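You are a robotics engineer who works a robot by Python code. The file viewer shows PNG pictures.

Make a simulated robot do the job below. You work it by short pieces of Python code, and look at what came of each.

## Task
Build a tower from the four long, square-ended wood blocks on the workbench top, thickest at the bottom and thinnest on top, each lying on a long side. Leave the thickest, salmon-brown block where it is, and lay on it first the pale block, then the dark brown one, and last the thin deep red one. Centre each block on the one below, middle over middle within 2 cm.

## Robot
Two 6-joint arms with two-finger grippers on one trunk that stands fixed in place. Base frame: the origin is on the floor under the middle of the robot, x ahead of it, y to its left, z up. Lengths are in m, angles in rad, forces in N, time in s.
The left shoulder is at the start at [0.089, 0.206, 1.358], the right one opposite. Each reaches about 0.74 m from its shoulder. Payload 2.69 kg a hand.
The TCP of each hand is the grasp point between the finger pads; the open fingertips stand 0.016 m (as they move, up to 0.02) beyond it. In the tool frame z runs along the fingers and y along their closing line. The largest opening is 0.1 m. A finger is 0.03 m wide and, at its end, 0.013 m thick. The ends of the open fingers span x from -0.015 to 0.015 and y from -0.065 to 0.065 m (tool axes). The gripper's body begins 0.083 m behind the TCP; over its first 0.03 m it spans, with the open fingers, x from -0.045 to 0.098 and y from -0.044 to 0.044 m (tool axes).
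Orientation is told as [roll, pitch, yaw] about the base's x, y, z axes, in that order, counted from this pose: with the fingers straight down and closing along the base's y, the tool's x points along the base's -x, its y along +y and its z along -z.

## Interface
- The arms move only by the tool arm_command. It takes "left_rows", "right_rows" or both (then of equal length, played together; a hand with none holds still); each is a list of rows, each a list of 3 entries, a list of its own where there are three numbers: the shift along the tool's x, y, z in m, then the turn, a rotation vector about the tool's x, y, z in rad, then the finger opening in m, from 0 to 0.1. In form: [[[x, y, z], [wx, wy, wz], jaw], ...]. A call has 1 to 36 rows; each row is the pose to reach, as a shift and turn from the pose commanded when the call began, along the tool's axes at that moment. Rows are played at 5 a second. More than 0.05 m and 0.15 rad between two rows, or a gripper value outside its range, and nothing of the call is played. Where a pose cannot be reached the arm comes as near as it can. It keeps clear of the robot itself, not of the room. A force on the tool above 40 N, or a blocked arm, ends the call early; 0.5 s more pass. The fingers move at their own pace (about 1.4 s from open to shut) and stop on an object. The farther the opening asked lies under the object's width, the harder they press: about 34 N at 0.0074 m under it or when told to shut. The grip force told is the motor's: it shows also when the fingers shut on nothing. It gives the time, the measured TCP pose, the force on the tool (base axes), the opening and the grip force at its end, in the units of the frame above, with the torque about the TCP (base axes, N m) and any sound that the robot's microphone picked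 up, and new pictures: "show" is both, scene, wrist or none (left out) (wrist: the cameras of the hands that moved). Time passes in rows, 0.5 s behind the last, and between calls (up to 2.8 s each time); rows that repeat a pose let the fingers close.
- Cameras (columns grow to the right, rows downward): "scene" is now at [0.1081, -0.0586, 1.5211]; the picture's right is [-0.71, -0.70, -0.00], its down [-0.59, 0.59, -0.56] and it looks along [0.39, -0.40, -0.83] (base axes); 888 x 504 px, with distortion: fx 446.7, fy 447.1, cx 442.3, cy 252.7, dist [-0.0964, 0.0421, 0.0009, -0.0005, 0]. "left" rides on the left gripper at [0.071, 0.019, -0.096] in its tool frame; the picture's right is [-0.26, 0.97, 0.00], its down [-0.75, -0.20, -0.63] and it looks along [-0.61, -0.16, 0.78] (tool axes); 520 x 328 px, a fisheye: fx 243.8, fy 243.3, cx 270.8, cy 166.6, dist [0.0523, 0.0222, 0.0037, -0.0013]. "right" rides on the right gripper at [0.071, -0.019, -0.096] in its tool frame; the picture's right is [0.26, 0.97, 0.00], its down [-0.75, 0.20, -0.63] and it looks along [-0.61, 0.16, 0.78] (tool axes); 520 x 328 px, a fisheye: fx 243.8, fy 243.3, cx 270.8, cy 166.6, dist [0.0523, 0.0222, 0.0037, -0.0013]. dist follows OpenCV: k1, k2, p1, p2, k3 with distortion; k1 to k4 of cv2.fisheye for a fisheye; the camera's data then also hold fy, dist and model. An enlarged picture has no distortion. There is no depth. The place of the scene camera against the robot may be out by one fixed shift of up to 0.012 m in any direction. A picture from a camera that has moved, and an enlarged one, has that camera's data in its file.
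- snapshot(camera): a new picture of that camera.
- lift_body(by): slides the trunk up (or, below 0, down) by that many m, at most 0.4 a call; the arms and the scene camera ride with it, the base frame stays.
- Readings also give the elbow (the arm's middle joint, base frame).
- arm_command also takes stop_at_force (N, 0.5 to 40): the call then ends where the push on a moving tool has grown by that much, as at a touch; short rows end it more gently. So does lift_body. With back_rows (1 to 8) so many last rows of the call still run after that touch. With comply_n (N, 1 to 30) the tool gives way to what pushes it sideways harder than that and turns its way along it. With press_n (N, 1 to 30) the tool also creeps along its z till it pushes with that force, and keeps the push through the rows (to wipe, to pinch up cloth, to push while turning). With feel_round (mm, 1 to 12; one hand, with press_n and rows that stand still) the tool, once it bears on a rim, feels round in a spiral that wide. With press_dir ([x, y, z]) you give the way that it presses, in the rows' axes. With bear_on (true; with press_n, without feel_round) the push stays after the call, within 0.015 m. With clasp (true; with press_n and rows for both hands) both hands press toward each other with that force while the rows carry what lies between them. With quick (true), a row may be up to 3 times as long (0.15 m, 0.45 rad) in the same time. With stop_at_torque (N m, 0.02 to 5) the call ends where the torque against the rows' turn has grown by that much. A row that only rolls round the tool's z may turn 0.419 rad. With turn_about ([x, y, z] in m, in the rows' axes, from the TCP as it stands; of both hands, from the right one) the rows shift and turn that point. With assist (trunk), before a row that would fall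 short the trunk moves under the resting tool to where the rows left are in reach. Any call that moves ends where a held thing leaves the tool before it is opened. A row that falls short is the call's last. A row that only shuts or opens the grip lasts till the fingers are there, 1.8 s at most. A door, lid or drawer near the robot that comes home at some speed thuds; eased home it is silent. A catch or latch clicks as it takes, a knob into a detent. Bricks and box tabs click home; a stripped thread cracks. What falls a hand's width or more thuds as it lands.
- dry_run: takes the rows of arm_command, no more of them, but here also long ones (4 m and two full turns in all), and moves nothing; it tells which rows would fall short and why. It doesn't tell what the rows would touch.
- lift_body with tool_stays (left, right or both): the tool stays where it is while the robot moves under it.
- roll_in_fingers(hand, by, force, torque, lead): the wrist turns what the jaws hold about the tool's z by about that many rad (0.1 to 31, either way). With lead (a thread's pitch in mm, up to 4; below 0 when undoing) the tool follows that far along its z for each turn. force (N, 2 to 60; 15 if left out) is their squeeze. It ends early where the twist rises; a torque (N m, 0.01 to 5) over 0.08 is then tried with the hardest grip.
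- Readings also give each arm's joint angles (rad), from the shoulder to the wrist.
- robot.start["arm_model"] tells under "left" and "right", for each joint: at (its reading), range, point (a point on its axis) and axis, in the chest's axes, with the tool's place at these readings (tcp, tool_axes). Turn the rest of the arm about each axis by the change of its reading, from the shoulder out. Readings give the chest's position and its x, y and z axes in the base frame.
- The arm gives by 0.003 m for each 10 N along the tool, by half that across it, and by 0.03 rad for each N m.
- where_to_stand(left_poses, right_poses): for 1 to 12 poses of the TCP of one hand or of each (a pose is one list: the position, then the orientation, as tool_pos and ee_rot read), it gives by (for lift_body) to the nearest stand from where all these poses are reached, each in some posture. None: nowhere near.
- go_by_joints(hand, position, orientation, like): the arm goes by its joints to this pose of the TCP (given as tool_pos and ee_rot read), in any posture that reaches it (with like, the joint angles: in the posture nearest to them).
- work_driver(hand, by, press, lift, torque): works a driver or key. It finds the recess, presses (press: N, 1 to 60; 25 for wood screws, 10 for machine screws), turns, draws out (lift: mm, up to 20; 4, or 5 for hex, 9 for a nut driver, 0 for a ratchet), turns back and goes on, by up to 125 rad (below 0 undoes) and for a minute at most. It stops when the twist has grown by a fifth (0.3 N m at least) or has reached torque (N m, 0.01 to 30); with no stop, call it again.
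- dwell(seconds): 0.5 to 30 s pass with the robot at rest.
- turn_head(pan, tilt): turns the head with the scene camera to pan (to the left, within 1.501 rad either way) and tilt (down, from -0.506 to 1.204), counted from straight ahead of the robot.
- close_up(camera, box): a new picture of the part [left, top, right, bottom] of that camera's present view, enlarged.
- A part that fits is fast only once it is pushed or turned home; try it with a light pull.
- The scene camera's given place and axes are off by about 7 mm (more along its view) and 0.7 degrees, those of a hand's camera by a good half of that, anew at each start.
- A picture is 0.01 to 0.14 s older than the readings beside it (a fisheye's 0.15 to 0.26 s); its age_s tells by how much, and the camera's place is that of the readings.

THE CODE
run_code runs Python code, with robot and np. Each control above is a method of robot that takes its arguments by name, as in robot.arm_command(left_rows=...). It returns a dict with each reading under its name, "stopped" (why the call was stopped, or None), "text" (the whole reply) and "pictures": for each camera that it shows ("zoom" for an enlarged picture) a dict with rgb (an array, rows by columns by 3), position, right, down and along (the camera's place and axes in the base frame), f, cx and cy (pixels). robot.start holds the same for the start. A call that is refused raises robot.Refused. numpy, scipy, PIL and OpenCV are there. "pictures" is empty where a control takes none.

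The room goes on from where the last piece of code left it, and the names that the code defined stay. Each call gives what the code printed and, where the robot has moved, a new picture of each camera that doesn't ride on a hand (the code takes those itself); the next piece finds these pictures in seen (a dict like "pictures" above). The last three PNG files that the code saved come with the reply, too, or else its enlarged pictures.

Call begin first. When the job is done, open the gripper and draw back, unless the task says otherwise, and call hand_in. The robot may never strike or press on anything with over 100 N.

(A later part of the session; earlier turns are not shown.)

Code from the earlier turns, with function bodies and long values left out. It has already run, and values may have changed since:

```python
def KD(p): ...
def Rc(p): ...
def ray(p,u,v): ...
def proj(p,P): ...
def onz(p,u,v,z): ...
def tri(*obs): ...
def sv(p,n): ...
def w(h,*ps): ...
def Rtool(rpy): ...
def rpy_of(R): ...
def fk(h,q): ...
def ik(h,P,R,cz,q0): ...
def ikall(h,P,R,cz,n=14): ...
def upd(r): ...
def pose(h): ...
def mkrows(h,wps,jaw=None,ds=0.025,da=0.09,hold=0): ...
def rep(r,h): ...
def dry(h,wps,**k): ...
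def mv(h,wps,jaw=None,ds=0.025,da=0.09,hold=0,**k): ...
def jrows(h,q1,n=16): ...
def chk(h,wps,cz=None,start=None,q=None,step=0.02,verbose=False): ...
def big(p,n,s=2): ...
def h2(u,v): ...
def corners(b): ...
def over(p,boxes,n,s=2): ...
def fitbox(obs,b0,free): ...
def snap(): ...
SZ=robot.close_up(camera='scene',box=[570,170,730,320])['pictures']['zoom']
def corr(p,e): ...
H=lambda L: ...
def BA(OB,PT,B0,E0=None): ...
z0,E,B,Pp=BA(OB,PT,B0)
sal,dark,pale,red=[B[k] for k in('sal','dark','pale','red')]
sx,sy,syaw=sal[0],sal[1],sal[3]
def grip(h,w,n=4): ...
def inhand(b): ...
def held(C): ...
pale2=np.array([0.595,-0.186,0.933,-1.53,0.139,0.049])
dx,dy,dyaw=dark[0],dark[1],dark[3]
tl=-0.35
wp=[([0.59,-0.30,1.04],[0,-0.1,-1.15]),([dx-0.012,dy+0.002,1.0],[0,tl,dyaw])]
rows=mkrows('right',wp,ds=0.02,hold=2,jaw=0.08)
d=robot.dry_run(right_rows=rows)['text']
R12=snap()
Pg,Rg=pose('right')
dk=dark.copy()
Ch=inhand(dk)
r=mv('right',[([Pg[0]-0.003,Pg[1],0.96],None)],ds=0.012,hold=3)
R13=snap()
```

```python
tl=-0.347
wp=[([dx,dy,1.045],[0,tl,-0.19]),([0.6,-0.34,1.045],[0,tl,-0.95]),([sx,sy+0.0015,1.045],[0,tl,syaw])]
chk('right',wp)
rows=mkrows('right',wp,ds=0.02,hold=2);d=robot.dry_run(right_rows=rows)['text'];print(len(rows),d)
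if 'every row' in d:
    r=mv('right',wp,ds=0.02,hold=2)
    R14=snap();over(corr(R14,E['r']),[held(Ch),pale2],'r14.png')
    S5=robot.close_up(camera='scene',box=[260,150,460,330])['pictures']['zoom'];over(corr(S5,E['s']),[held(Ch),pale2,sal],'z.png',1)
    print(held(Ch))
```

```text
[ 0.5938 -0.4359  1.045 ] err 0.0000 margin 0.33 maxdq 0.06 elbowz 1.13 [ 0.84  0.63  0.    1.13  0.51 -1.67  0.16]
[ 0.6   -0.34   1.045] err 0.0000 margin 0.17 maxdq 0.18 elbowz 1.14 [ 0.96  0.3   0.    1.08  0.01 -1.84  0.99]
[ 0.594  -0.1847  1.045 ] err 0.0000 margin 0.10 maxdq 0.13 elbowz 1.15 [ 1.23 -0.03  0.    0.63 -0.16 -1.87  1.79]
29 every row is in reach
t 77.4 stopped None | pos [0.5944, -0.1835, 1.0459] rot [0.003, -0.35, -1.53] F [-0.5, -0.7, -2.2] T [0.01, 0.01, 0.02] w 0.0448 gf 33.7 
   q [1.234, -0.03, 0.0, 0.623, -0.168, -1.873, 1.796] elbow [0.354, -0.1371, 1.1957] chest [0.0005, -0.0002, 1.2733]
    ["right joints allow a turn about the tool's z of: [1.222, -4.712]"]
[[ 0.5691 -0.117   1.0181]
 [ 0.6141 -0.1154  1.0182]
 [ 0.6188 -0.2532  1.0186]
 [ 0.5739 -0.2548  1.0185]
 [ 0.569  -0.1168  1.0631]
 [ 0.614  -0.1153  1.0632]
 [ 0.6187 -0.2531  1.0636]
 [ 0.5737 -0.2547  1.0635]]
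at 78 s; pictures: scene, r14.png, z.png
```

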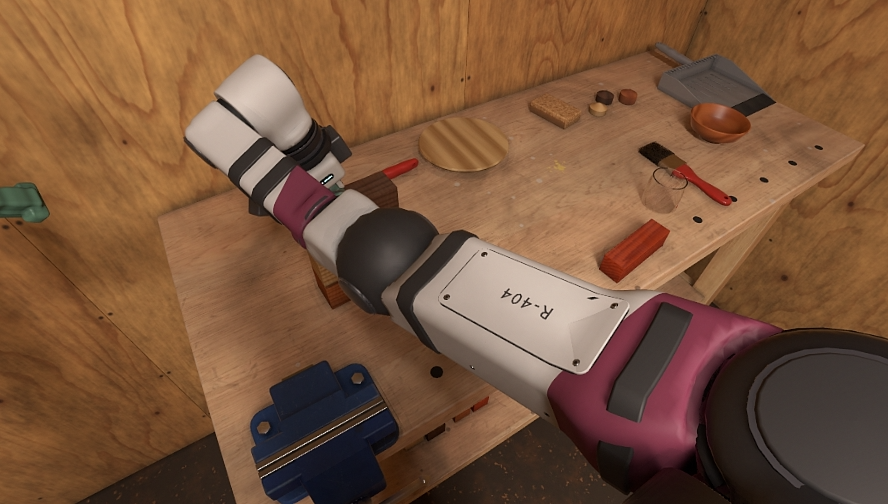

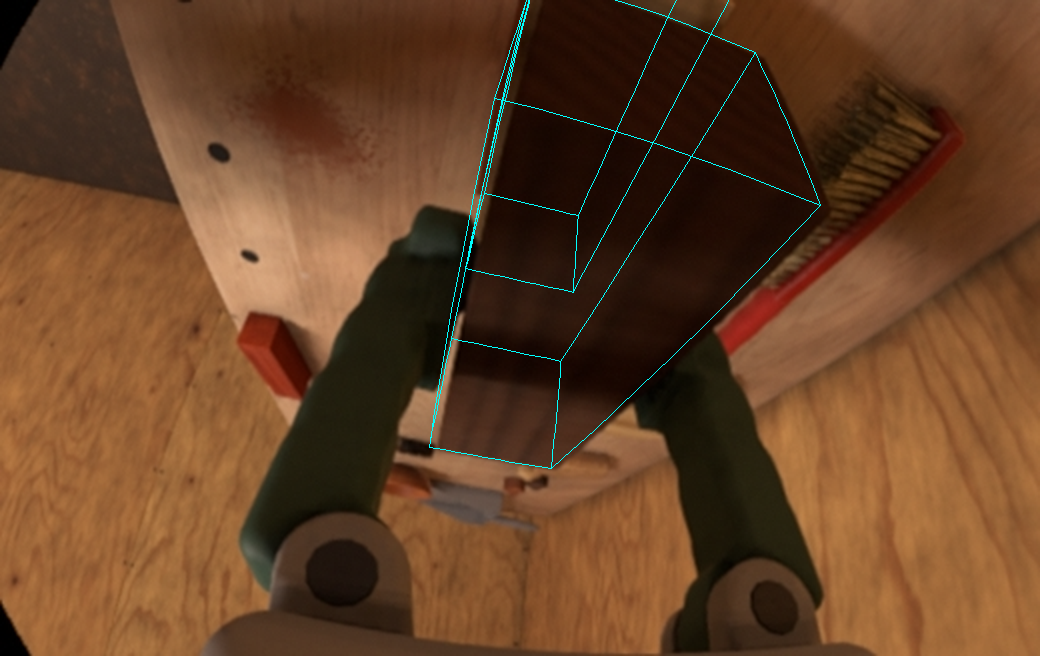

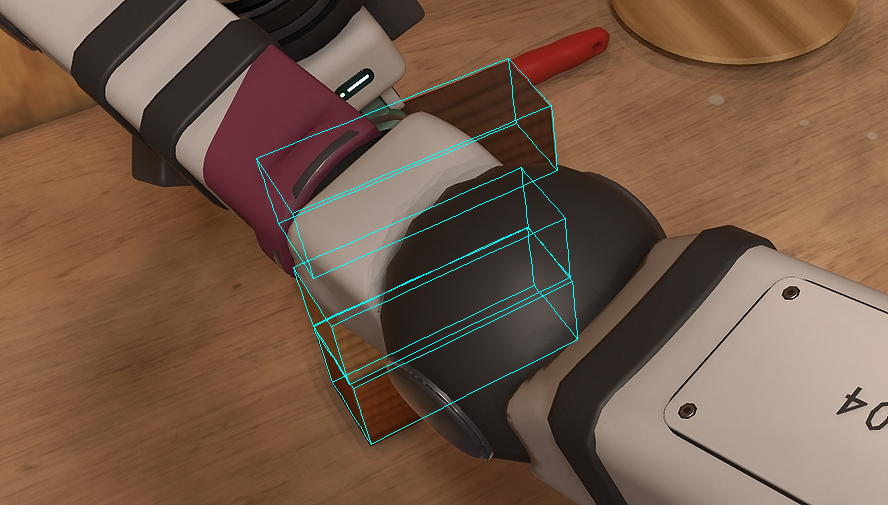

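```python
r=mv('right',[([sx,sy+0.0015,1.021],[0,tl,syaw])],ds=0.008,hold=1,stop_at_force=5)
if not r['stopped']:
    r=mv('right',[([sx,sy+0.0015,1.004],[0,tl,syaw])],ds=0.002,stop_at_force=3.5)
r=upd(robot.dwell(seconds=0.6));rep(r,'right')
R15=snap();over(corr(R15,E['r']),[held(Ch),pale2],'r15.png');print(held(Ch).mean(0))
```

```text
t 79.2 stopped None | pos [0.595, -0.1843, 1.0209] rot [0.001, -0.35, -1.53] F [-0.1, 0.3, -1.7] T [0.01, -0.01, 0.03] w 0.0448 gf 34.0 
   q [1.204, -0.038, 0.0, 0.583, -0.176, -1.805, 1.808] elbow [0.3507, -0.139, 1.1869] chest [0.0006, -0.0001, 1.2733]
    ["right joints allow a turn about the tool's z of: [1.047, -4.712]"]
t 81.4 stopped stopped in row 8 (right hand): the force on the tool changed by as much as was asked; the commanded pose now lies on the row's line, as far along as the tool got | pos [0.594, -0.1845, 1.0098] rot [0.001, -0.35, -1.53] F [0.0, 0.2, -1.3] T [-0.01, 0.04, -0.03] w 0.0448 gf 33.8 
   q [1.201, -0.04, 0.0, 0.552, -0.176, -1.772, 1.817] elbow [0.3504, -0.1367, 1.1888] chest [0.0005, 0.0001, 1.2732]
    ["right joints allow a turn about the tool's z of: [1.047, -4.712]", "stopped in row 8 (right hand): the force on the tool changed by as much as was asked; the commanded pose now lies on the row's line, as far along as the tool got"]
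t 82.0 stopped None | pos [0.5941, -0.1844, 1.0098] rot [0.001, -0.35, -1.53] F [0.2, -0.3, -2.7] T [0.0, -0.01, -0.01] w 0.0448 gf 34.3 
   q [1.201, -0.04, 0.0, 0.553, -0.176, -1.772, 1.817] elbow [0.3504, -0.1367, 1.1888] chest [0.0006, 0.0001, 1.2732]
[ 0.5936 -0.1859  1.0048]
at 82 s; pictures: scene, r15.png
```

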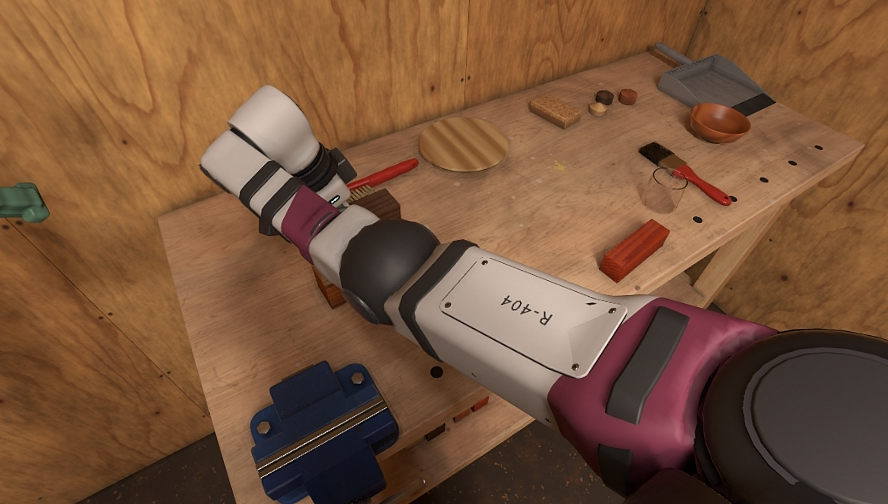

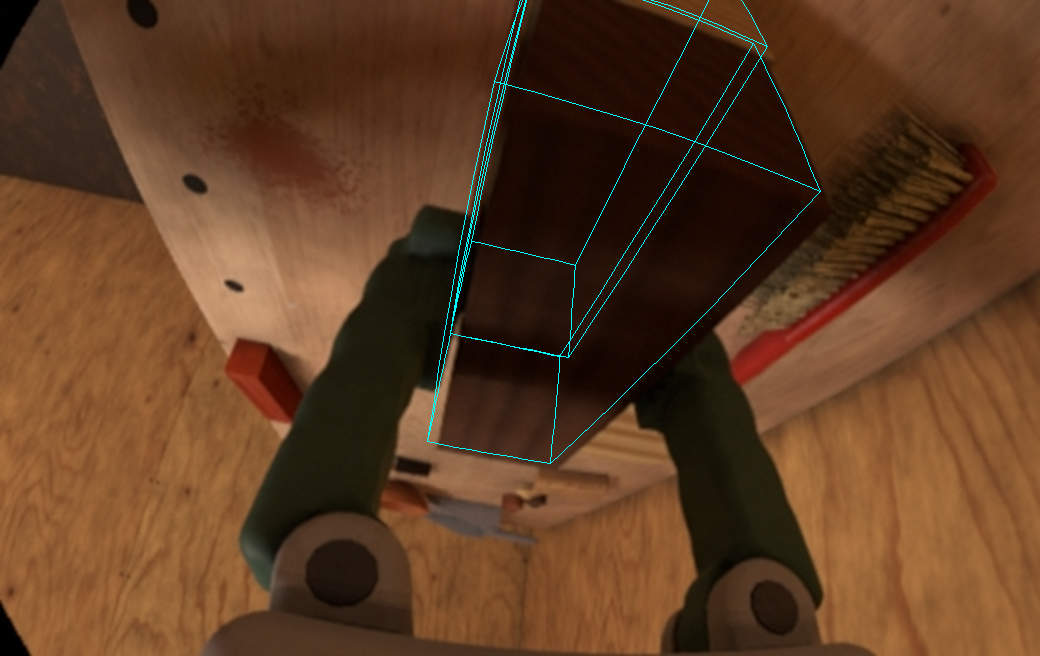

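```python
grip('right',0.051,3);r=grip('right',0.085,3)
P,R=pose('right')
r=mv('right',[([P[0],P[1],1.05],None)],ds=0.012,hold=2,stop_at_force=6)
r=upd(robot.lift_body(by=0.06));rep(r,'right')
dark2=np.array([0.5945,-0.1865,0.982,-1.535,0.139,0.045])
R16=snap();over(corr(R16,E['r']),[dark2,pale2,red],'r16.png')
Sx=corr(SZ,E['s'])
print('glass base',onz(Sx,412,225,0.878),[onz(Sx,u,v,0.878) for u,v in[(355,215),(425,266),(465,240)]])
g=onz(Sx,412,225,0.878)
for z in (0.94,0.95,0.96,0.97,0.98): print(z,onz(Sx,443,162,z))
print(corners(red)[4:])
```

```text
t 83.6 stopped None | pos [0.5937, -0.1847, 1.0098] rot [-0.006, -0.345, -1.529] F [0.5, -0.2, 0.8] T [0.0, -0.03, -0.02] w 0.0511 gf 0.1 
   q [1.211, -0.037, 0.0, 0.532, -0.166, -1.766, 1.815] elbow [0.3508, -0.1401, 1.1898] chest [0.0002, 0.0002, 1.2733]
    ["right joints allow a turn about the tool's z of: [1.047, -4.712]"]
t 85.2 stopped None | pos [0.5939, -0.1848, 1.0096] rot [-0.002, -0.338, -1.532] F [-0.5, -0.8, 0.6] T [-0.03, 0.02, -0.01] w 0.0848 gf 0.0 
   q [1.201, -0.035, 0.0, 0.553, -0.162, -1.773, 1.813] elbow [0.35, -0.1393, 1.1875] chest [0.0002, 0.0002, 1.2733]
    ["right joints allow a turn about the tool's z of: [1.047, -4.712]"]
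t 87.5 stopped None | pos [0.5936, -0.1842, 1.0525] rot [-0.003, -0.339, -1.529] F [0.5, 0.8, -0.2] T [0.02, 0.03, 0.02] w 0.0848 gf 0.1 
   q [1.237, -0.019, 0.0, 0.646, -0.15, -1.895, 1.785] elbow [0.3533, -0.1405, 1.1976] chest [0.0002, 0.0002, 1.2733]
    ["right joints allow a turn about the tool's z of: [1.222, -4.712]"]
t 88.8 stopped None | pos [0.594, -0.1837, 1.1113] rot [-0.005, -0.339, -1.529] F [-0.5, 0.4, -0.8] T [-0.03, 0.0, 0.01] w 0.0848 gf 0.0 
   q [1.236, -0.021, 0.0, 0.644, -0.152, -1.894, 1.787] elbow [0.3538, -0.1404, 1.2573] chest [0.001, 0.0008, 1.3353]
glass base [ 0.4632 -0.7776  0.878 ] [array([ 0.4895, -0.7524,  0.878 ]), array([ 0.4336, -0.7562,  0.878 ]), array([ 0.4356, -0.7968,  0.878 ])]
0.94 [ 0.4615 -0.7725  0.94  ]
0.95 [ 0.4563 -0.7612  0.95  ]
0.96 [ 0.4512 -0.7498  0.96  ]
0.97 [ 0.4461 -0.7385  0.97  ]
0.98 [ 0.4409 -0.7271  0.98  ]
[[ 0.3627 -0.5452  0.9174]
 [ 0.4008 -0.5408  0.9174]
 [ 0.4167 -0.6779  0.9174]
 [ 0.3786 -0.6823  0.9174]]
at 89 s; pictures: scene, r16.png
```

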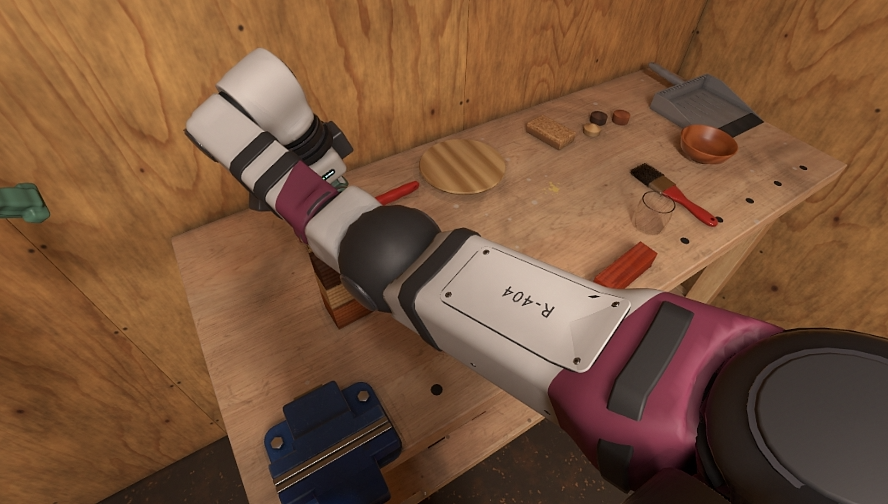

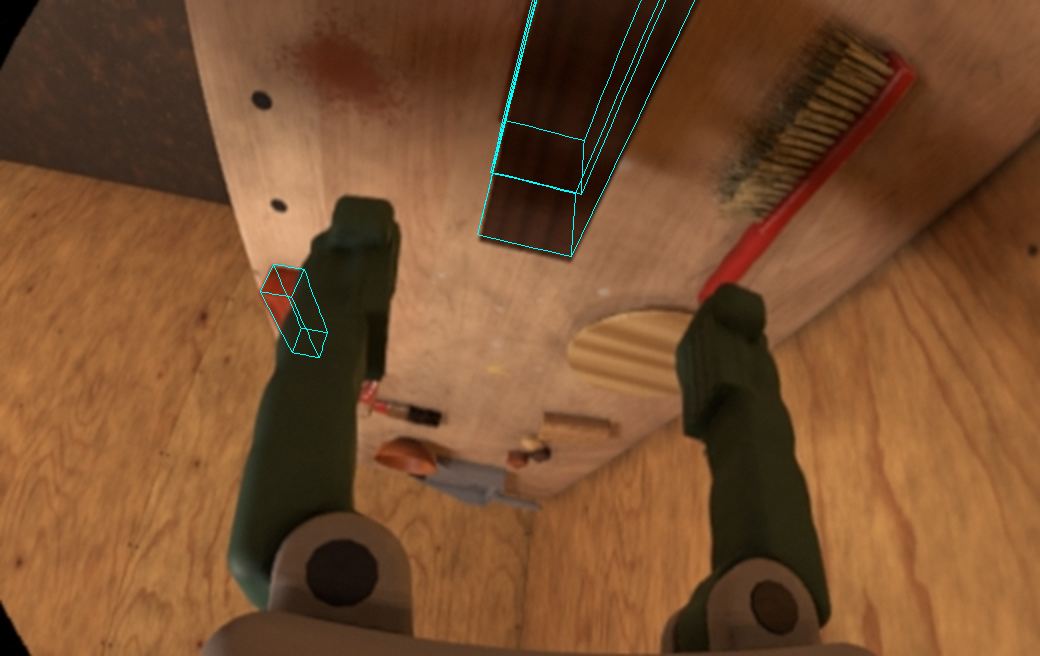

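```python
rx,ry,ryaw=red[0],red[1],red[3];t3=-0.15
wp=[([0.58,-0.32,1.11],[0,-0.3,-1.3]),([0.50,-0.48,1.09],[0,-0.2,-1.35]),([rx+0.005,ry+0.02,1.05],[0,t3,ryaw])]
q=chk('right',wp)
for cz in (1.27,1.25):
    q1=chk('right',[([rx,ry,0.903],None),([rx,ry,1.0],None)],cz=cz,start=([rx+0.005,ry+0.02,1.05-1.335+cz],[0,t3,ryaw]),q=q)
chk('right',[([0.5,-0.49,1.087],[0,t3,-1.4]),([0.575,-0.34,1.087],[0,t3,-1.45]),([sx,sy,1.087],[0,t3,syaw]),([sx,sy,1.05],None),([sx,sy,1.10],None)],cz=1.35,start=([rx,ry,1.087],[0,t3,ryaw]),q=q1)
```

```text
[ 0.58 -0.32  1.11] err 0.0000 margin 0.03 maxdq 0.11 elbowz 1.21 [ 0.99  0.25  0.    1.06 -0.02 -1.97  1.34]
[ 0.5  -0.48  1.09] err 0.0045 margin 0.00 maxdq 0.07 elbowz 1.19 [ 0.7   0.7   0.    1.3   0.45 -1.98  1.29]
[ 0.3947 -0.5915  1.05  ] err 0.0000 margin 0.04 maxdq 0.06 elbowz 1.19 [ 0.32  1.05  0.    1.34  0.87 -1.73  1.32]
[ 0.3897 -0.6115  0.903 ] err 0.0000 margin 0.33 maxdq 0.11 elbowz 1.12 [ 0.38  0.9   0.    1.    0.71 -1.49  1.13]
[ 0.3897 -0.6115  1.    ] err 0.0000 margin 0.29 maxdq 0.09 elbowz 1.13 [ 0.35  1.1   0.    1.27  0.9  -1.72  1.26]
[ 0.3897 -0.6115  0.903 ] err 0.0000 margin 0.33 maxdq 0.10 elbowz 1.11 [ 0.36  0.94  0.    1.08  0.75 -1.55  1.16]
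[ 0.3897 -0.6115  1.    ] err 0.0000 margin 0.25 maxdq 0.08 elbowz 1.12 [ 0.36  1.14  0.    1.3   0.94 -1.76  1.28]
[ 0.5   -0.49   1.087] err 0.0000 margin 0.10 maxdq 0.07 elbowz 1.21 [ 0.71  0.71  0.    1.18  0.49 -1.91  1.3 ]
[ 0.575 -0.34   1.087] err 0.0000 margin 0.06 maxdq 0.06 elbowz 1.21 [ 0.97  0.34  0.    0.94  0.18 -1.89  1.48]
[ 0.594  -0.1862  1.087 ] err 0.0000 margin 0.10 maxdq 0.07 elbowz 1.23 [ 1.15  0.03  0.    0.71  0.04 -1.83  1.78]
[ 0.594  -0.1862  1.05  ] err 0.0000 margin 0.31 maxdq 0.14 elbowz 1.25 [ 1.13  0.02  0.    0.59  0.03 -1.7   1.79]
[ 0.594  -0.1862  1.1   ] err 0.0000 margin 0.13 maxdq 0.10 elbowz 1.25 [ 1.16  0.04  0.    0.74  0.04 -1.88  1.78]
at 89 s; pictures: none, as the robot has not moved
```

```python
wp=[([0.595,-0.33,1.10],[0,-0.3,-1.25]),([0.52,-0.49,1.06],[0,-0.2,-1.3]),([rx,ry+0.008,1.045],[0,t3,ryaw])]
chk('right',wp)
rows=mkrows('right',wp,ds=0.022,hold=2,jaw=0.075);d=robot.dry_run(right_rows=rows)['text'];print(len(rows),d)
if 'every row' in d:
    r=mv('right',wp,ds=0.022,hold=2,jaw=0.075)
    r=upd(robot.lift_body(by=-0.07));rep(r,'right')
    r=mv('right',[([rx,ry+0.002,0.955],[0,t3,ryaw])],ds=0.01,hold=2)
    R17=snap();over(corr(R17,E['r']),[red],'r17.png')
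    S6=robot.close_up(camera='scene',box=[260,150,460,330])['pictures']['zoom'];over(corr(S6,E['s']),[dark2,pale2,sal],'z.png',1)
```

```text
[ 0.595 -0.33   1.1  ] err 0.0000 margin 0.09 maxdq 0.08 elbowz 1.22 [ 1.02  0.27  0.    0.93 -0.   -1.86  1.29]
[ 0.52 -0.49  1.06] err 0.0000 margin 0.12 maxdq 0.05 elbowz 1.20 [ 0.76  0.66  0.    1.06  0.38 -1.8   1.16]
[ 0.3897 -0.6035  1.045 ] err 0.0000 margin 0.18 maxdq 0.06 elbowz 1.19 [ 0.32  1.06  0.    1.29  0.87 -1.7   1.28]
32 every row is in reach
t 95.9 stopped None | pos [0.3887, -0.604, 1.0471] rot [-0.003, -0.154, -1.456] F [0.1, 0.1, 0.5] T [0.02, 0.0, -0.01] w 0.0749 gf 0.1 
   q [0.318, 1.073, 0.0, 1.297, 0.88, -1.698, 1.285] elbow [0.1654, -0.4608, 1.2156] chest [0.001, 0.0007, 1.3353]
    ["right joints allow a turn about the tool's z of: [1.571, -4.189]"]
t 97.3 stopped None | pos [0.3893, -0.6031, 0.9773] rot [-0.003, -0.156, -1.456] F [0.0, -0.1, 0.2] T [-0.04, -0.04, -0.01] w 0.0749 gf 0.2 
   q [0.314, 1.077, 0.0, 1.304, 0.883, -1.702, 1.29] elbow [0.1637, -0.4636, 1.1458] chest [-0.0001, -0.0004, 1.2642]
t 98.4 stopped None | pos [0.3881, -0.6108, 0.9558] rot [0.005, -0.151, -1.456] F [-0.1, 0.6, 0.1] T [0.03, 0.0, 0.01] w 0.0749 gf 0.0 
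   q [0.326, 1.035, 0.0, 1.215, 0.841, -1.639, 1.234] elbow [0.171, -0.4536, 1.1385] chest [-0.0001, -0.0006, 1.2642]
    ["right joints allow a turn about the tool's z of: [1.745, -4.189]"]
at 99 s; pictures: scene, r17.png, z.png
```

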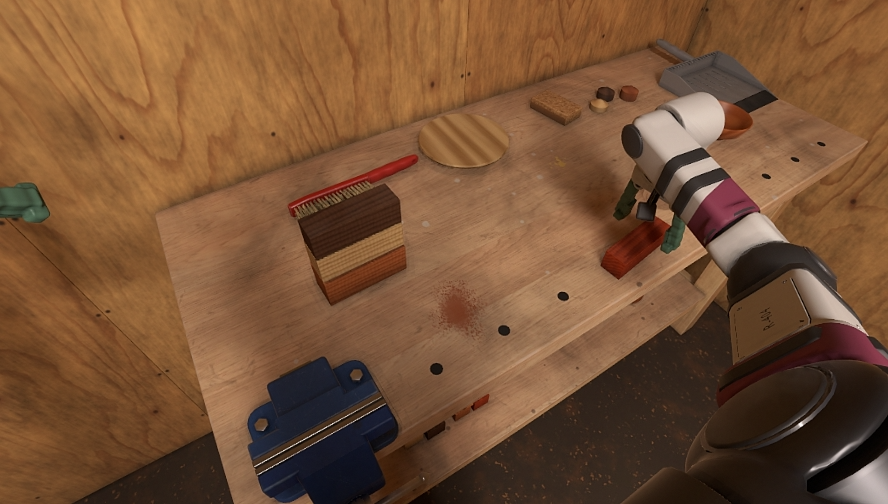

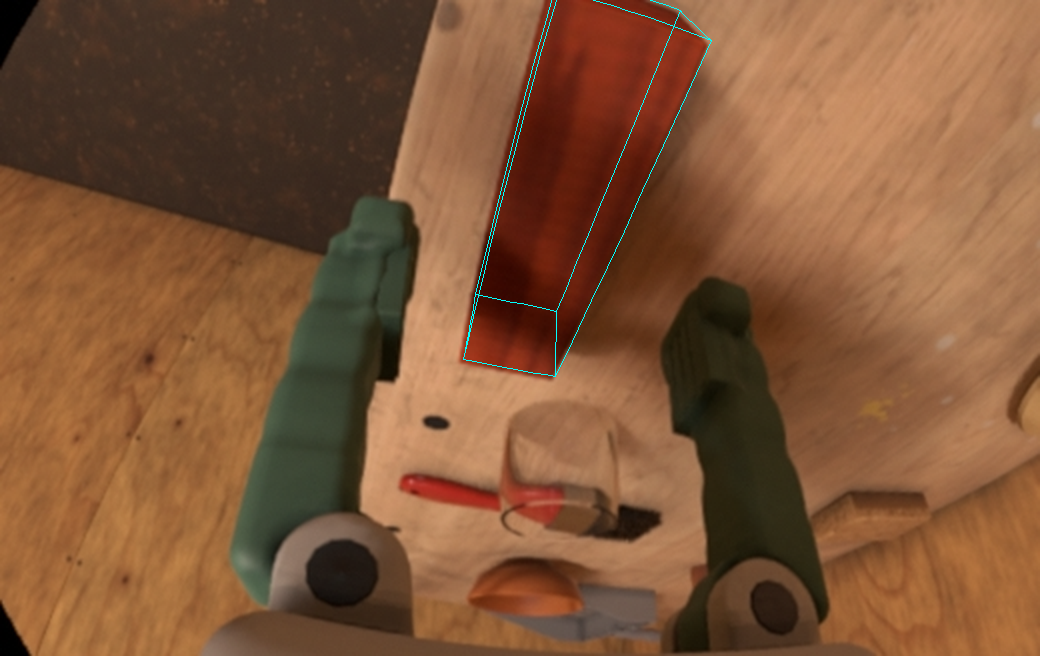

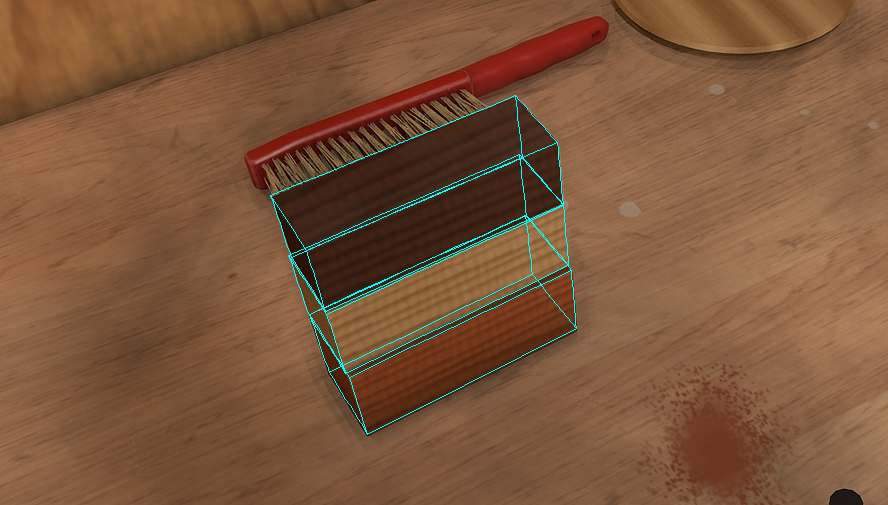

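```python
r=mv('right',[([rx,ry,0.904],[0,t3,ryaw])],ds=0.01,hold=2,stop_at_force=6)
R18=snap();over(corr(R18,E['r']),[red],'r18.png')
```

```text
t 101.7 stopped None | pos [0.3894, -0.6101, 0.903] rot [0.005, -0.151, -1.456] F [-1.1, -0.6, -0.1] T [-0.02, 0.01, 0.04] w 0.0749 gf 0.1 
   q [0.361, 0.923, 0.0, 1.035, 0.731, -1.51, 1.145] elbow [0.184, -0.4342, 1.116] chest [-0.0001, -0.0004, 1.2642]
    ["right joints allow a turn about the tool's z of: [1.745, -4.014]"]
at 102 s; pictures: scene, r18.png
```

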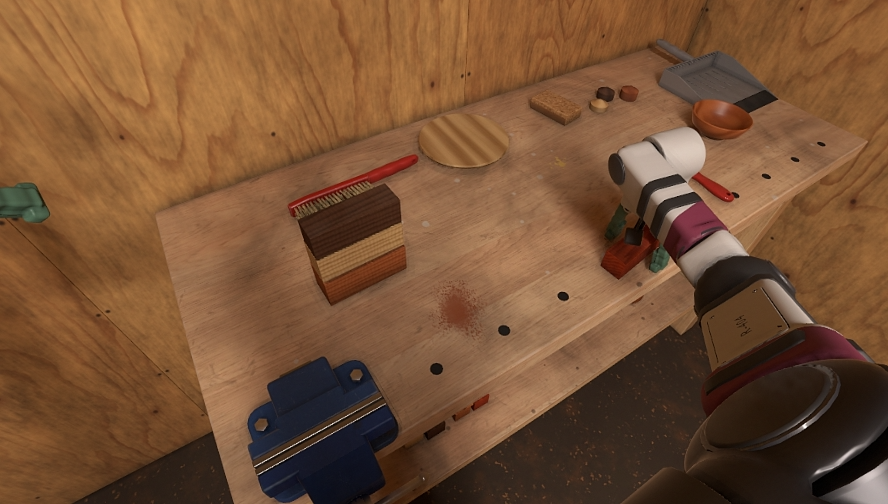

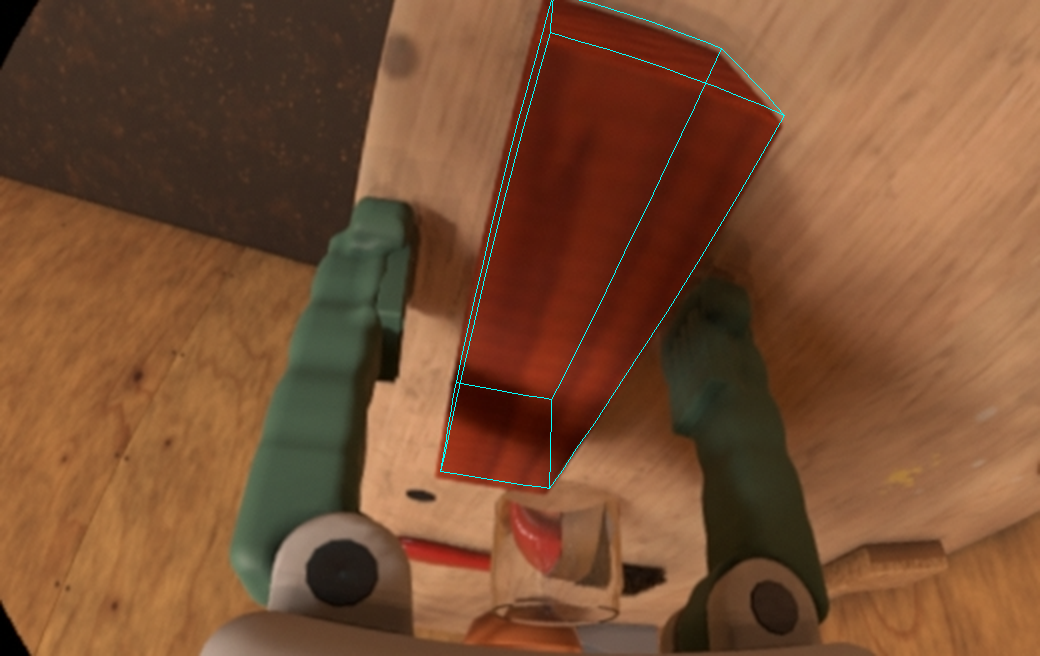

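```python
grip('right',0.046,2)
r=grip('right',0.028,5)
Pg,Rg=pose('right');rotg=r['right_ee_rot']
rd=red.copy();rd[1]-=0.0007;rd[5]=0.04;rd[0]-=0.0005
Ch=inhand(rd);print('centre in tool',Ch.mean(0), 'in base',corners(rd).mean(0)-Pg)
if 0.035<r['right_grip_width']<0.044:
    r=mv('right',[([Pg[0],Pg[1],1.0],None)],ds=0.014,hold=2)
    r=upd(robot.lift_body(by=0.088));rep(r,'right')
    R19=snap();over(corr(R19,E['r']),[held(Ch)],'r19.png')
```

```text
t 103.3 stopped None | pos [0.3899, -0.6101, 0.9027] rot [0.0, -0.145, -1.456] F [0.0, -0.2, -0.2] T [0.02, 0.01, -0.03] w 0.0463 gf 0.0 
   q [0.377, 0.92, 0.0, 1.012, 0.726, -1.515, 1.133] elbow [0.1878, -0.4321, 1.1159] chest [0.0001, -0.0004, 1.2642]
    ["right joints allow a turn about the tool's z of: [1.745, -4.014]"]
t 105.3 stopped None | pos [0.3907, -0.6113, 0.9025] rot [0.0, -0.145, -1.456] F [-0.2, -1.1, 0.3] T [0.03, -0.01, -0.02] w 0.0399 gf 34.3 
   q [0.379, 0.918, 0.0, 1.009, 0.724, -1.515, 1.131] elbow [0.1878, -0.4321, 1.1159] chest [-0.0, -0.0005, 1.2642]
    ["right joints allow a turn about the tool's z of: [1.745, -4.014]"]
centre in tool [-0.0002 -0.0016  0.0035] in base [-0.0015 -0.0009 -0.0034]
t 107.9 stopped None | pos [0.3921, -0.61, 1.0002] rot [0.0, -0.145, -1.456] F [0.0, -0.9, -1.2] T [-0.03, 0.0, -0.01] w 0.0399 gf 33.8 
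   q [0.365, 1.115, 0.0, 1.271, 0.916, -1.738, 1.264] elbow [0.1733, -0.4646, 1.1628] chest [0.0002, -0.0008, 1.2642]
    ["right joints allow a turn about the tool's z of: [1.745, -4.189]"]
t 109.6 stopped None | pos [0.3916, -0.6099, 1.0883] rot [0.0, -0.145, -1.456] F [0.8, 0.9, -1.3] T [0.01, -0.01, 0.0] w 0.0399 gf 33.6 
   q [0.365, 1.121, 0.0, 1.272, 0.922, -1.744, 1.265] elbow [0.1725, -0.4658, 1.2483] chest [-0.0004, -0.0005, 1.3485]
at 110 s; pictures: scene, r19.png
```

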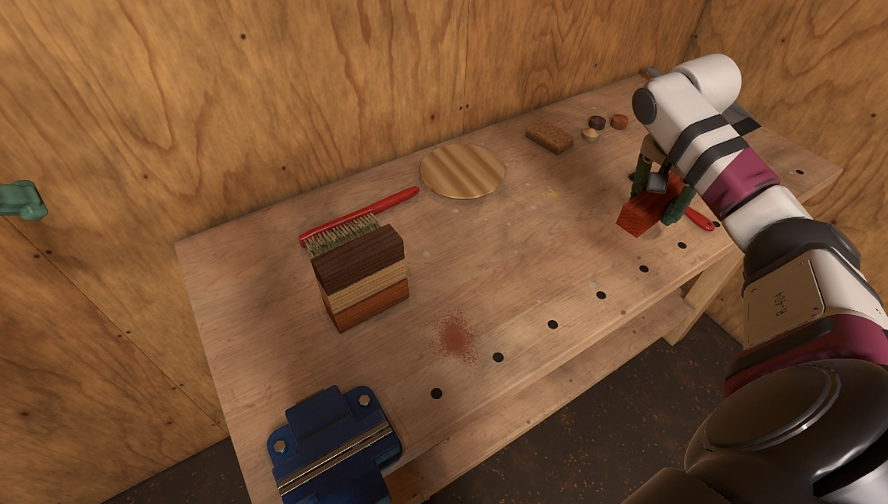

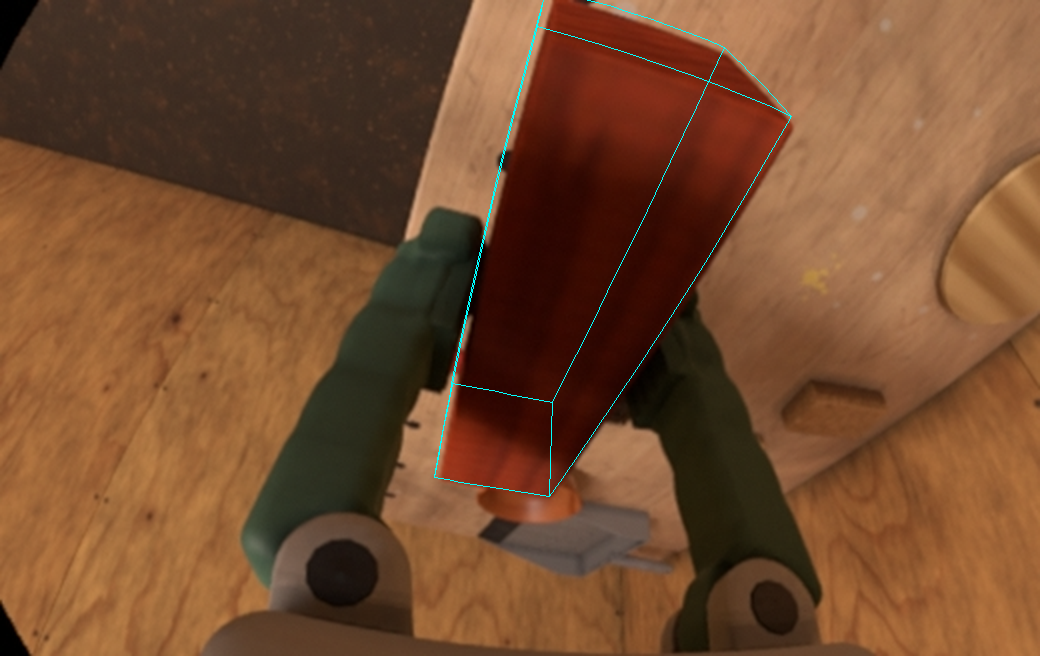

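```python
t3=-0.145
wp=[([0.51,-0.49,1.087],[0,t3,-1.4]),([0.58,-0.34,1.087],[0,t3,-1.45]),([0.5945,sy+0.001,1.087],[0,t3,syaw-0.003])]
chk('right',wp)
rows=mkrows('right',wp,ds=0.022,hold=2);d=robot.dry_run(right_rows=rows)['text'];print(len(rows),d)
if 'every row' in d:
    r=mv('right',wp,ds=0.022,hold=2)
    R20=snap();over(corr(R20,E['r']),[held(Ch),dark2],'r20.png')
    S7=robot.close_up(camera='scene',box=[260,160,460,340])['pictures']['zoom'];over(corr(S7,E['s']),[held(Ch),dark2,pale2,sal],'z.png',1)
    print(held(Ch))
```

```text
[ 0.51  -0.49   1.087] err 0.0000 margin 0.12 maxdq 0.06 elbowz 1.22 [ 0.76  0.7   0.    1.09  0.47 -1.88  1.26]
[ 0.58  -0.34   1.087] err 0.0000 margin 0.09 maxdq 0.06 elbowz 1.22 [ 1.    0.34  0.    0.88  0.19 -1.87  1.47]
[ 0.5945 -0.1852  1.087 ] err 0.0000 margin 0.11 maxdq 0.06 elbowz 1.23 [ 1.16  0.03  0.    0.71  0.04 -1.84  1.79]
31 every row is in reach
t 116.6 stopped None | pos [0.5943, -0.1874, 1.0866] rot [0.001, -0.147, -1.531] F [-0.2, -0.4, -1.1] T [-0.02, -0.02, 0.01] w 0.0399 gf 34.0 
   q [1.145, 0.038, 0.0, 0.726, 0.04, -1.84, 1.78] elbow [0.3503, -0.1661, 1.2516] chest [0.0014, -0.0005, 1.3483]
    ["right joints allow a turn about the tool's z of: [1.222, -4.712]"]
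[[ 0.57   -0.1201  1.063 ]
 [ 0.6099 -0.1185  1.063 ]
 [ 0.6155 -0.2564  1.0633]
 [ 0.5756 -0.258   1.0633]
 [ 0.5699 -0.12    1.103 ]
 [ 0.6099 -0.1184  1.103 ]
 [ 0.6155 -0.2563  1.1033]
 [ 0.5755 -0.2579  1.1033]]
at 117 s; pictures: scene, r20.png, z.png
```

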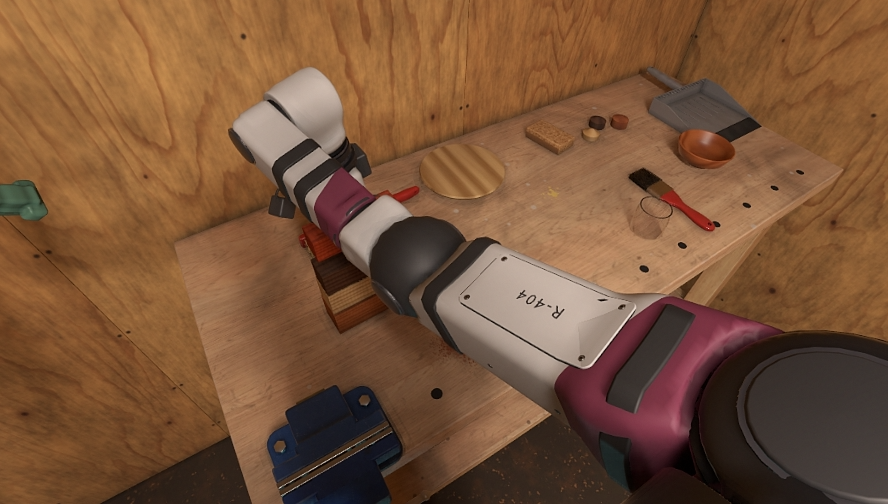

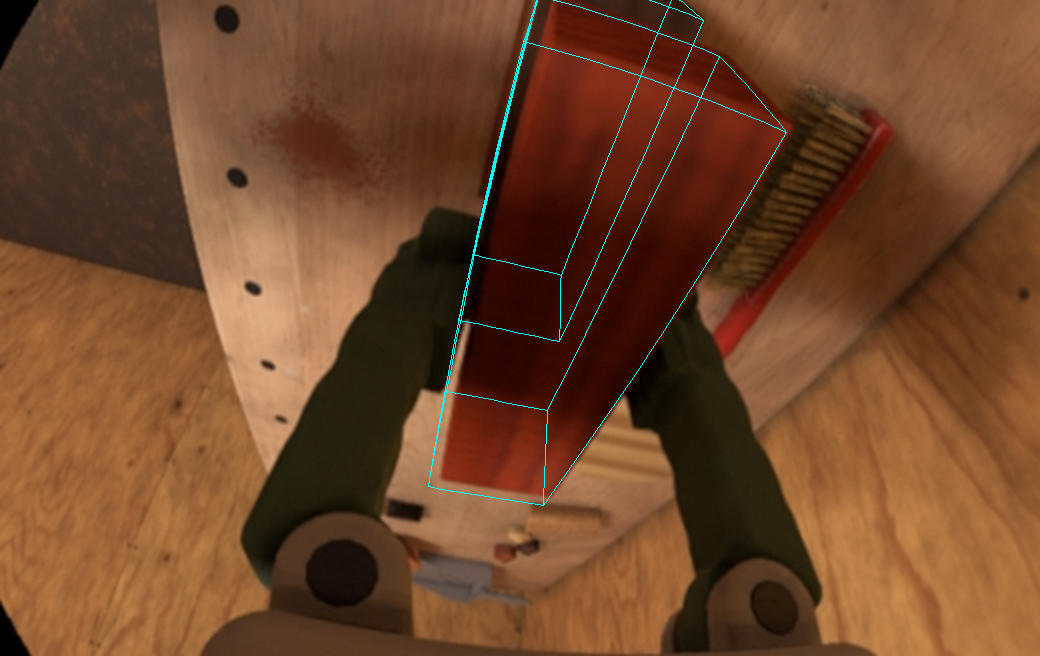

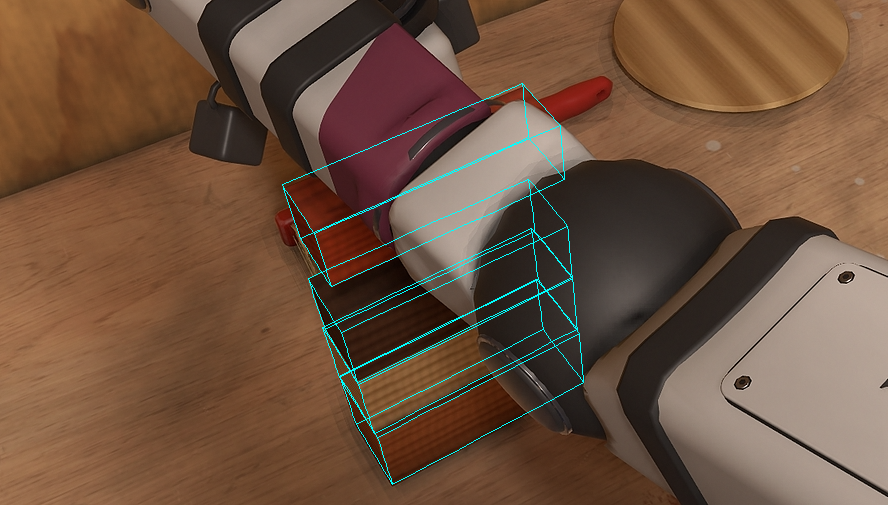

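```python
r=mv('right',[([0.5947,sy+0.0005,1.061],[0,t3,syaw-0.002])],ds=0.008,hold=1,stop_at_force=5)
if not r['stopped']:
    r=mv('right',[([0.5947,sy+0.0005,1.044],[0,t3,syaw-0.002])],ds=0.002,stop_at_force=3.5)
r=upd(robot.dwell(seconds=0.6));rep(r,'right')
S8=robot.close_up(camera='scene',box=[270,190,430,340])['pictures']['zoom'];sv(S8,'z.png');print(held(Ch).mean(0))
```

```text
t 118.7 stopped None | pos [0.5957, -0.1857, 1.0603] rot [0.0, -0.148, -1.539] F [0.0, -0.6, -1.0] T [0.01, 0.0, -0.02] w 0.0399 gf 33.8 
   q [1.14, 0.024, 0.0, 0.63, 0.031, -1.742, 1.794] elbow [0.3512, -0.1634, 1.2481] chest [0.0013, -0.0005, 1.3493]
    ["right joints allow a turn about the tool's z of: [1.222, -4.712]"]
t 120.7 stopped stopped in row 7 (right hand): the force on the tool changed by as much as was asked; the commanded pose now lies on the row's line, as far along as the tool got | pos [0.5949, -0.184, 1.0525] rot [0.001, -0.149, -1.529] F [0.0, -0.1, -0.4] T [0.03, -0.02, 0.02] w 0.0399 gf 34.0 
   q [1.138, 0.019, 0.0, 0.609, 0.03, -1.717, 1.789] elbow [0.3497, -0.1598, 1.2484] chest [0.0014, -0.0005, 1.3492]
    ["right joints allow a turn about the tool's z of: [1.222, -4.712]", "stopped in row 7 (right hand): the force on the tool changed by as much as was asked; the commanded pose now lies on the row's line, as far along as the tool got"]
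t 121.3 stopped None | pos [0.5948, -0.184, 1.0525] rot [0.001, -0.149, -1.529] F [0.0, -0.1, -1.1] T [0.03, 0.01, 0.02] w 0.0399 gf 33.6 
   q [1.138, 0.019, 0.0, 0.609, 0.03, -1.716, 1.789] elbow [0.3497, -0.1598, 1.2484] chest [0.0013, -0.0005, 1.3493]
[ 0.5932 -0.1848  1.0491]
at 121 s; pictures: scene, z.png
```

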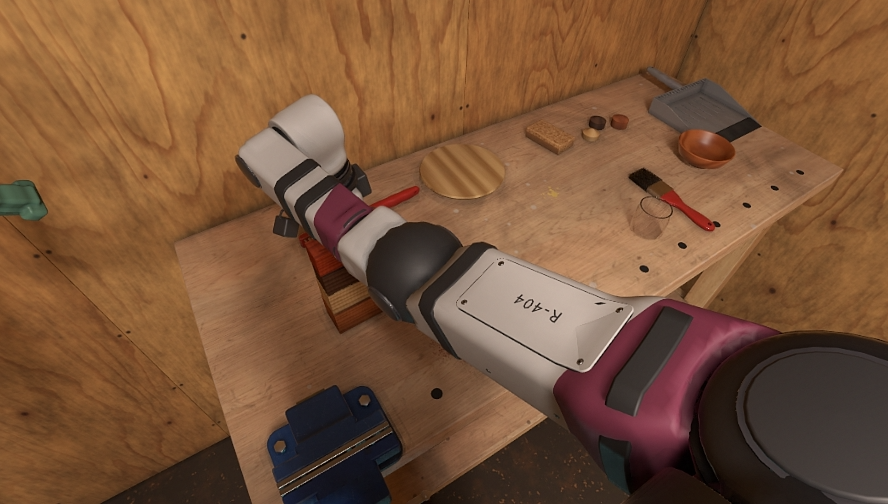

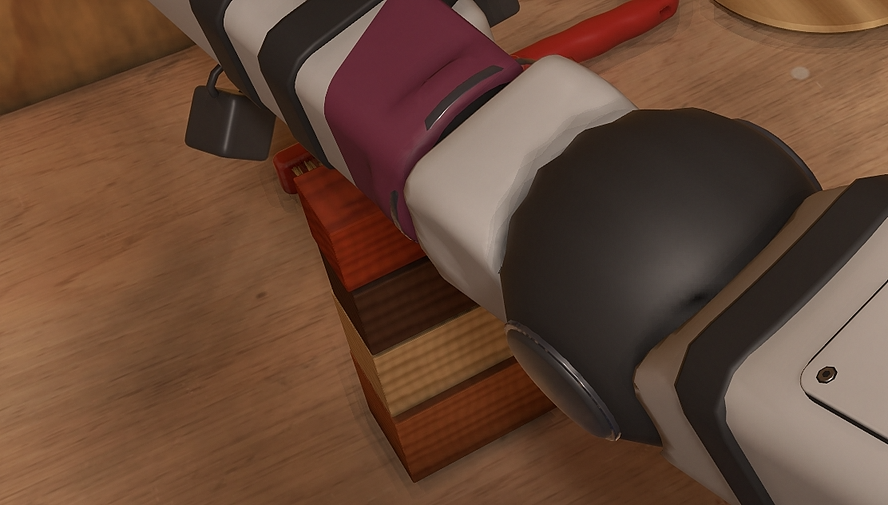

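```python
grip('right',0.046,3);r=grip('right',0.085,3)
P,R=pose('right')
r=mv('right',[([P[0],P[1],1.108],None)],ds=0.012,hold=2,stop_at_force=6)
r=upd(robot.lift_body(by=0.027));rep(r,'right')
red2=np.array([0.5945,-0.1855,1.027,-1.53,0.139,0.04])
R21=snap();over(corr(R21,E['r']),[red2],'r21.png')
wp=[([0.595,-0.33,1.135],[0,-0.25,-1.25]),([0.52,-0.49,1.13],[0,-0.3,-0.8]),([0.43,-0.54,1.14],[0,-0.2,-0.4])]
chk('right',wp);dry('right',wp,ds=0.022,hold=2)
```

```text
t 122.5 stopped None | pos [0.5948, -0.1839, 1.0538] rot [0.001, -0.149, -1.529] F [0.3, -0.5, -1.0] T [0.0, -0.03, -0.01] w 0.0459 gf 0.0 
   q [1.136, 0.017, 0.0, 0.609, 0.028, -1.717, 1.789] elbow [0.349, -0.1578, 1.2508] chest [0.0009, -0.0005, 1.3493]
    ["right joints allow a turn about the tool's z of: [1.222, -4.712]"]
t 124.1 stopped None | pos [0.5941, -0.1844, 1.0523] rot [0.001, -0.149, -1.529] F [0.4, 0.2, 0.5] T [-0.02, -0.01, 0.0] w 0.0845 gf 0.2 
   q [1.133, 0.019, 0.0, 0.614, 0.028, -1.719, 1.789] elbow [0.349, -0.1578, 1.2508] chest [0.0009, -0.0004, 1.3493]
    ["right joints allow a turn about the tool's z of: [1.222, -4.712]"]
t 126.9 stopped None | pos [0.5946, -0.1843, 1.1097] rot [0.001, -0.149, -1.529] F [-0.2, -0.6, 1.5] T [-0.02, 0.01, 0.0] w 0.0845 gf 0.1 
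   q [1.18, 0.044, 0.0, 0.75, 0.052, -1.901, 1.784] elbow [0.3543, -0.164, 1.2598] chest [0.0009, -0.0004, 1.3493]
    ["right joints allow a turn about the tool's z of: [1.222, -4.712]"]
t 127.9 stopped None | pos [0.595, -0.1838, 1.1365] rot [-0.001, -0.149, -1.529] F [0.2, -1.4, -0.2] T [-0.01, 0.0, -0.02] w 0.0845 gf 0.0 
   q [1.178, 0.045, 0.0, 0.754, 0.052, -1.902, 1.782] elbow [0.3554, -0.1641, 1.289] chest [0.0017, -0.0, 1.3753]
[ 0.595 -0.33   1.135] err 0.0000 margin 0.09 maxdq 0.07 elbowz 1.27 [ 1.03  0.29  0.    0.9   0.06 -1.85  1.29]
[ 0.52 -0.49  1.13] err 0.0000 margin 0.10 maxdq 0.10 elbowz 1.23 [ 0.64  0.73  0.    1.36  0.48 -1.82  0.77]
[ 0.43 -0.54  1.14] err 0.0000 margin 0.18 maxdq 0.12 elbowz 1.23 [ 0.3   1.15  0.    1.61  1.08 -1.7   0.5 ]
28 every row is in reach
at 128 s; pictures: scene, r21.png
```

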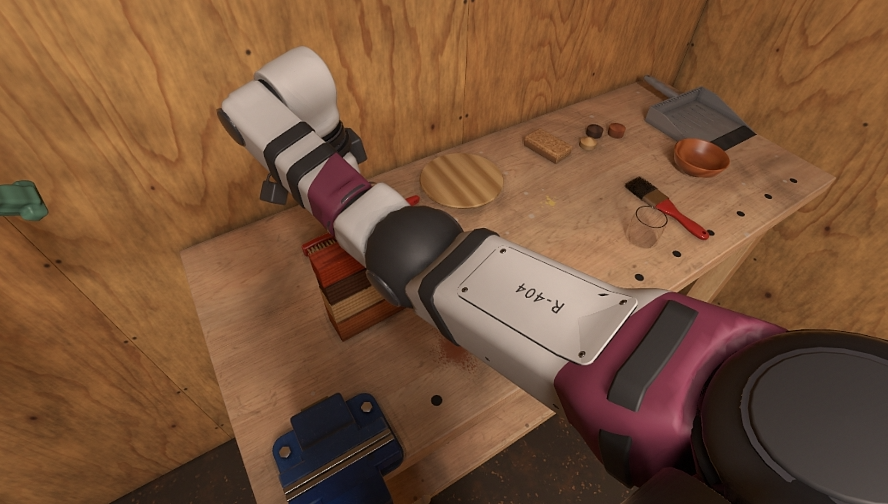

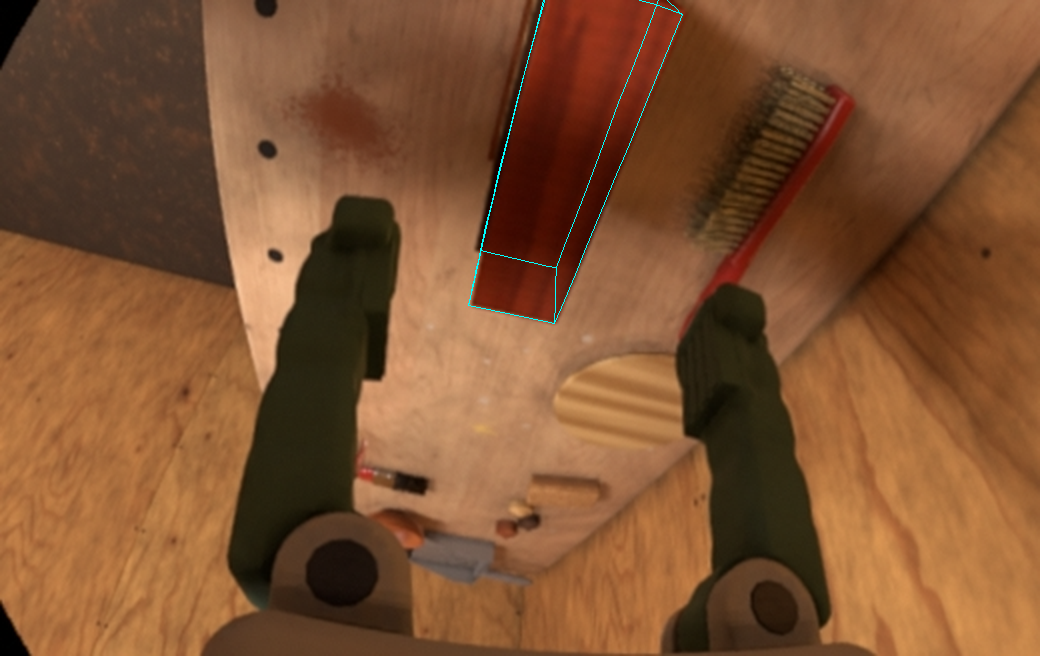

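```python
r=mv('right',wp,ds=0.022,hold=2,jaw=0.1)
r=upd(robot.dwell(seconds=5));rep(r,'right')
S9=robot.close_up(camera='scene',box=[270,200,450,350])['pictures']['zoom'];sv(S9,'z0.png');over(corr(S9,E['s']),[red2,dark2,pale2,sal],'z.png',1)
R22=snap();over(corr(R22,E['r']),[red2,dark2,pale2,sal],'r22.png')
```

```text
t 134.2 stopped None | pos [0.4294, -0.54, 1.1391] rot [0.0, -0.199, -0.407] F [0.5, 0.1, -0.8] T [0.04, -0.02, 0.0] w 0.0995 gf 0.0 
   q [0.293, 1.154, 0.0, 1.606, 1.075, -1.691, 0.508] elbow [0.1555, -0.4676, 1.2781] chest [0.0008, 0.0001, 1.3764]
    ["right joints allow a turn about the tool's z of: [2.443, -3.491]"]
t 139.2 stopped None | pos [0.429, -0.5401, 1.1391] rot [0.0, -0.199, -0.409] F [-0.3, 0.7, 0.7] T [0.0, -0.03, -0.01] w 0.0995 gf 0.2 
   q [0.295, 1.154, 0.0, 1.604, 1.073, -1.691, 0.51] elbow [0.1555, -0.4676, 1.2781] chest [0.0004, 0.0, 1.3764]
at 140 s; pictures: scene, z0.png, z.png, r22.png
```

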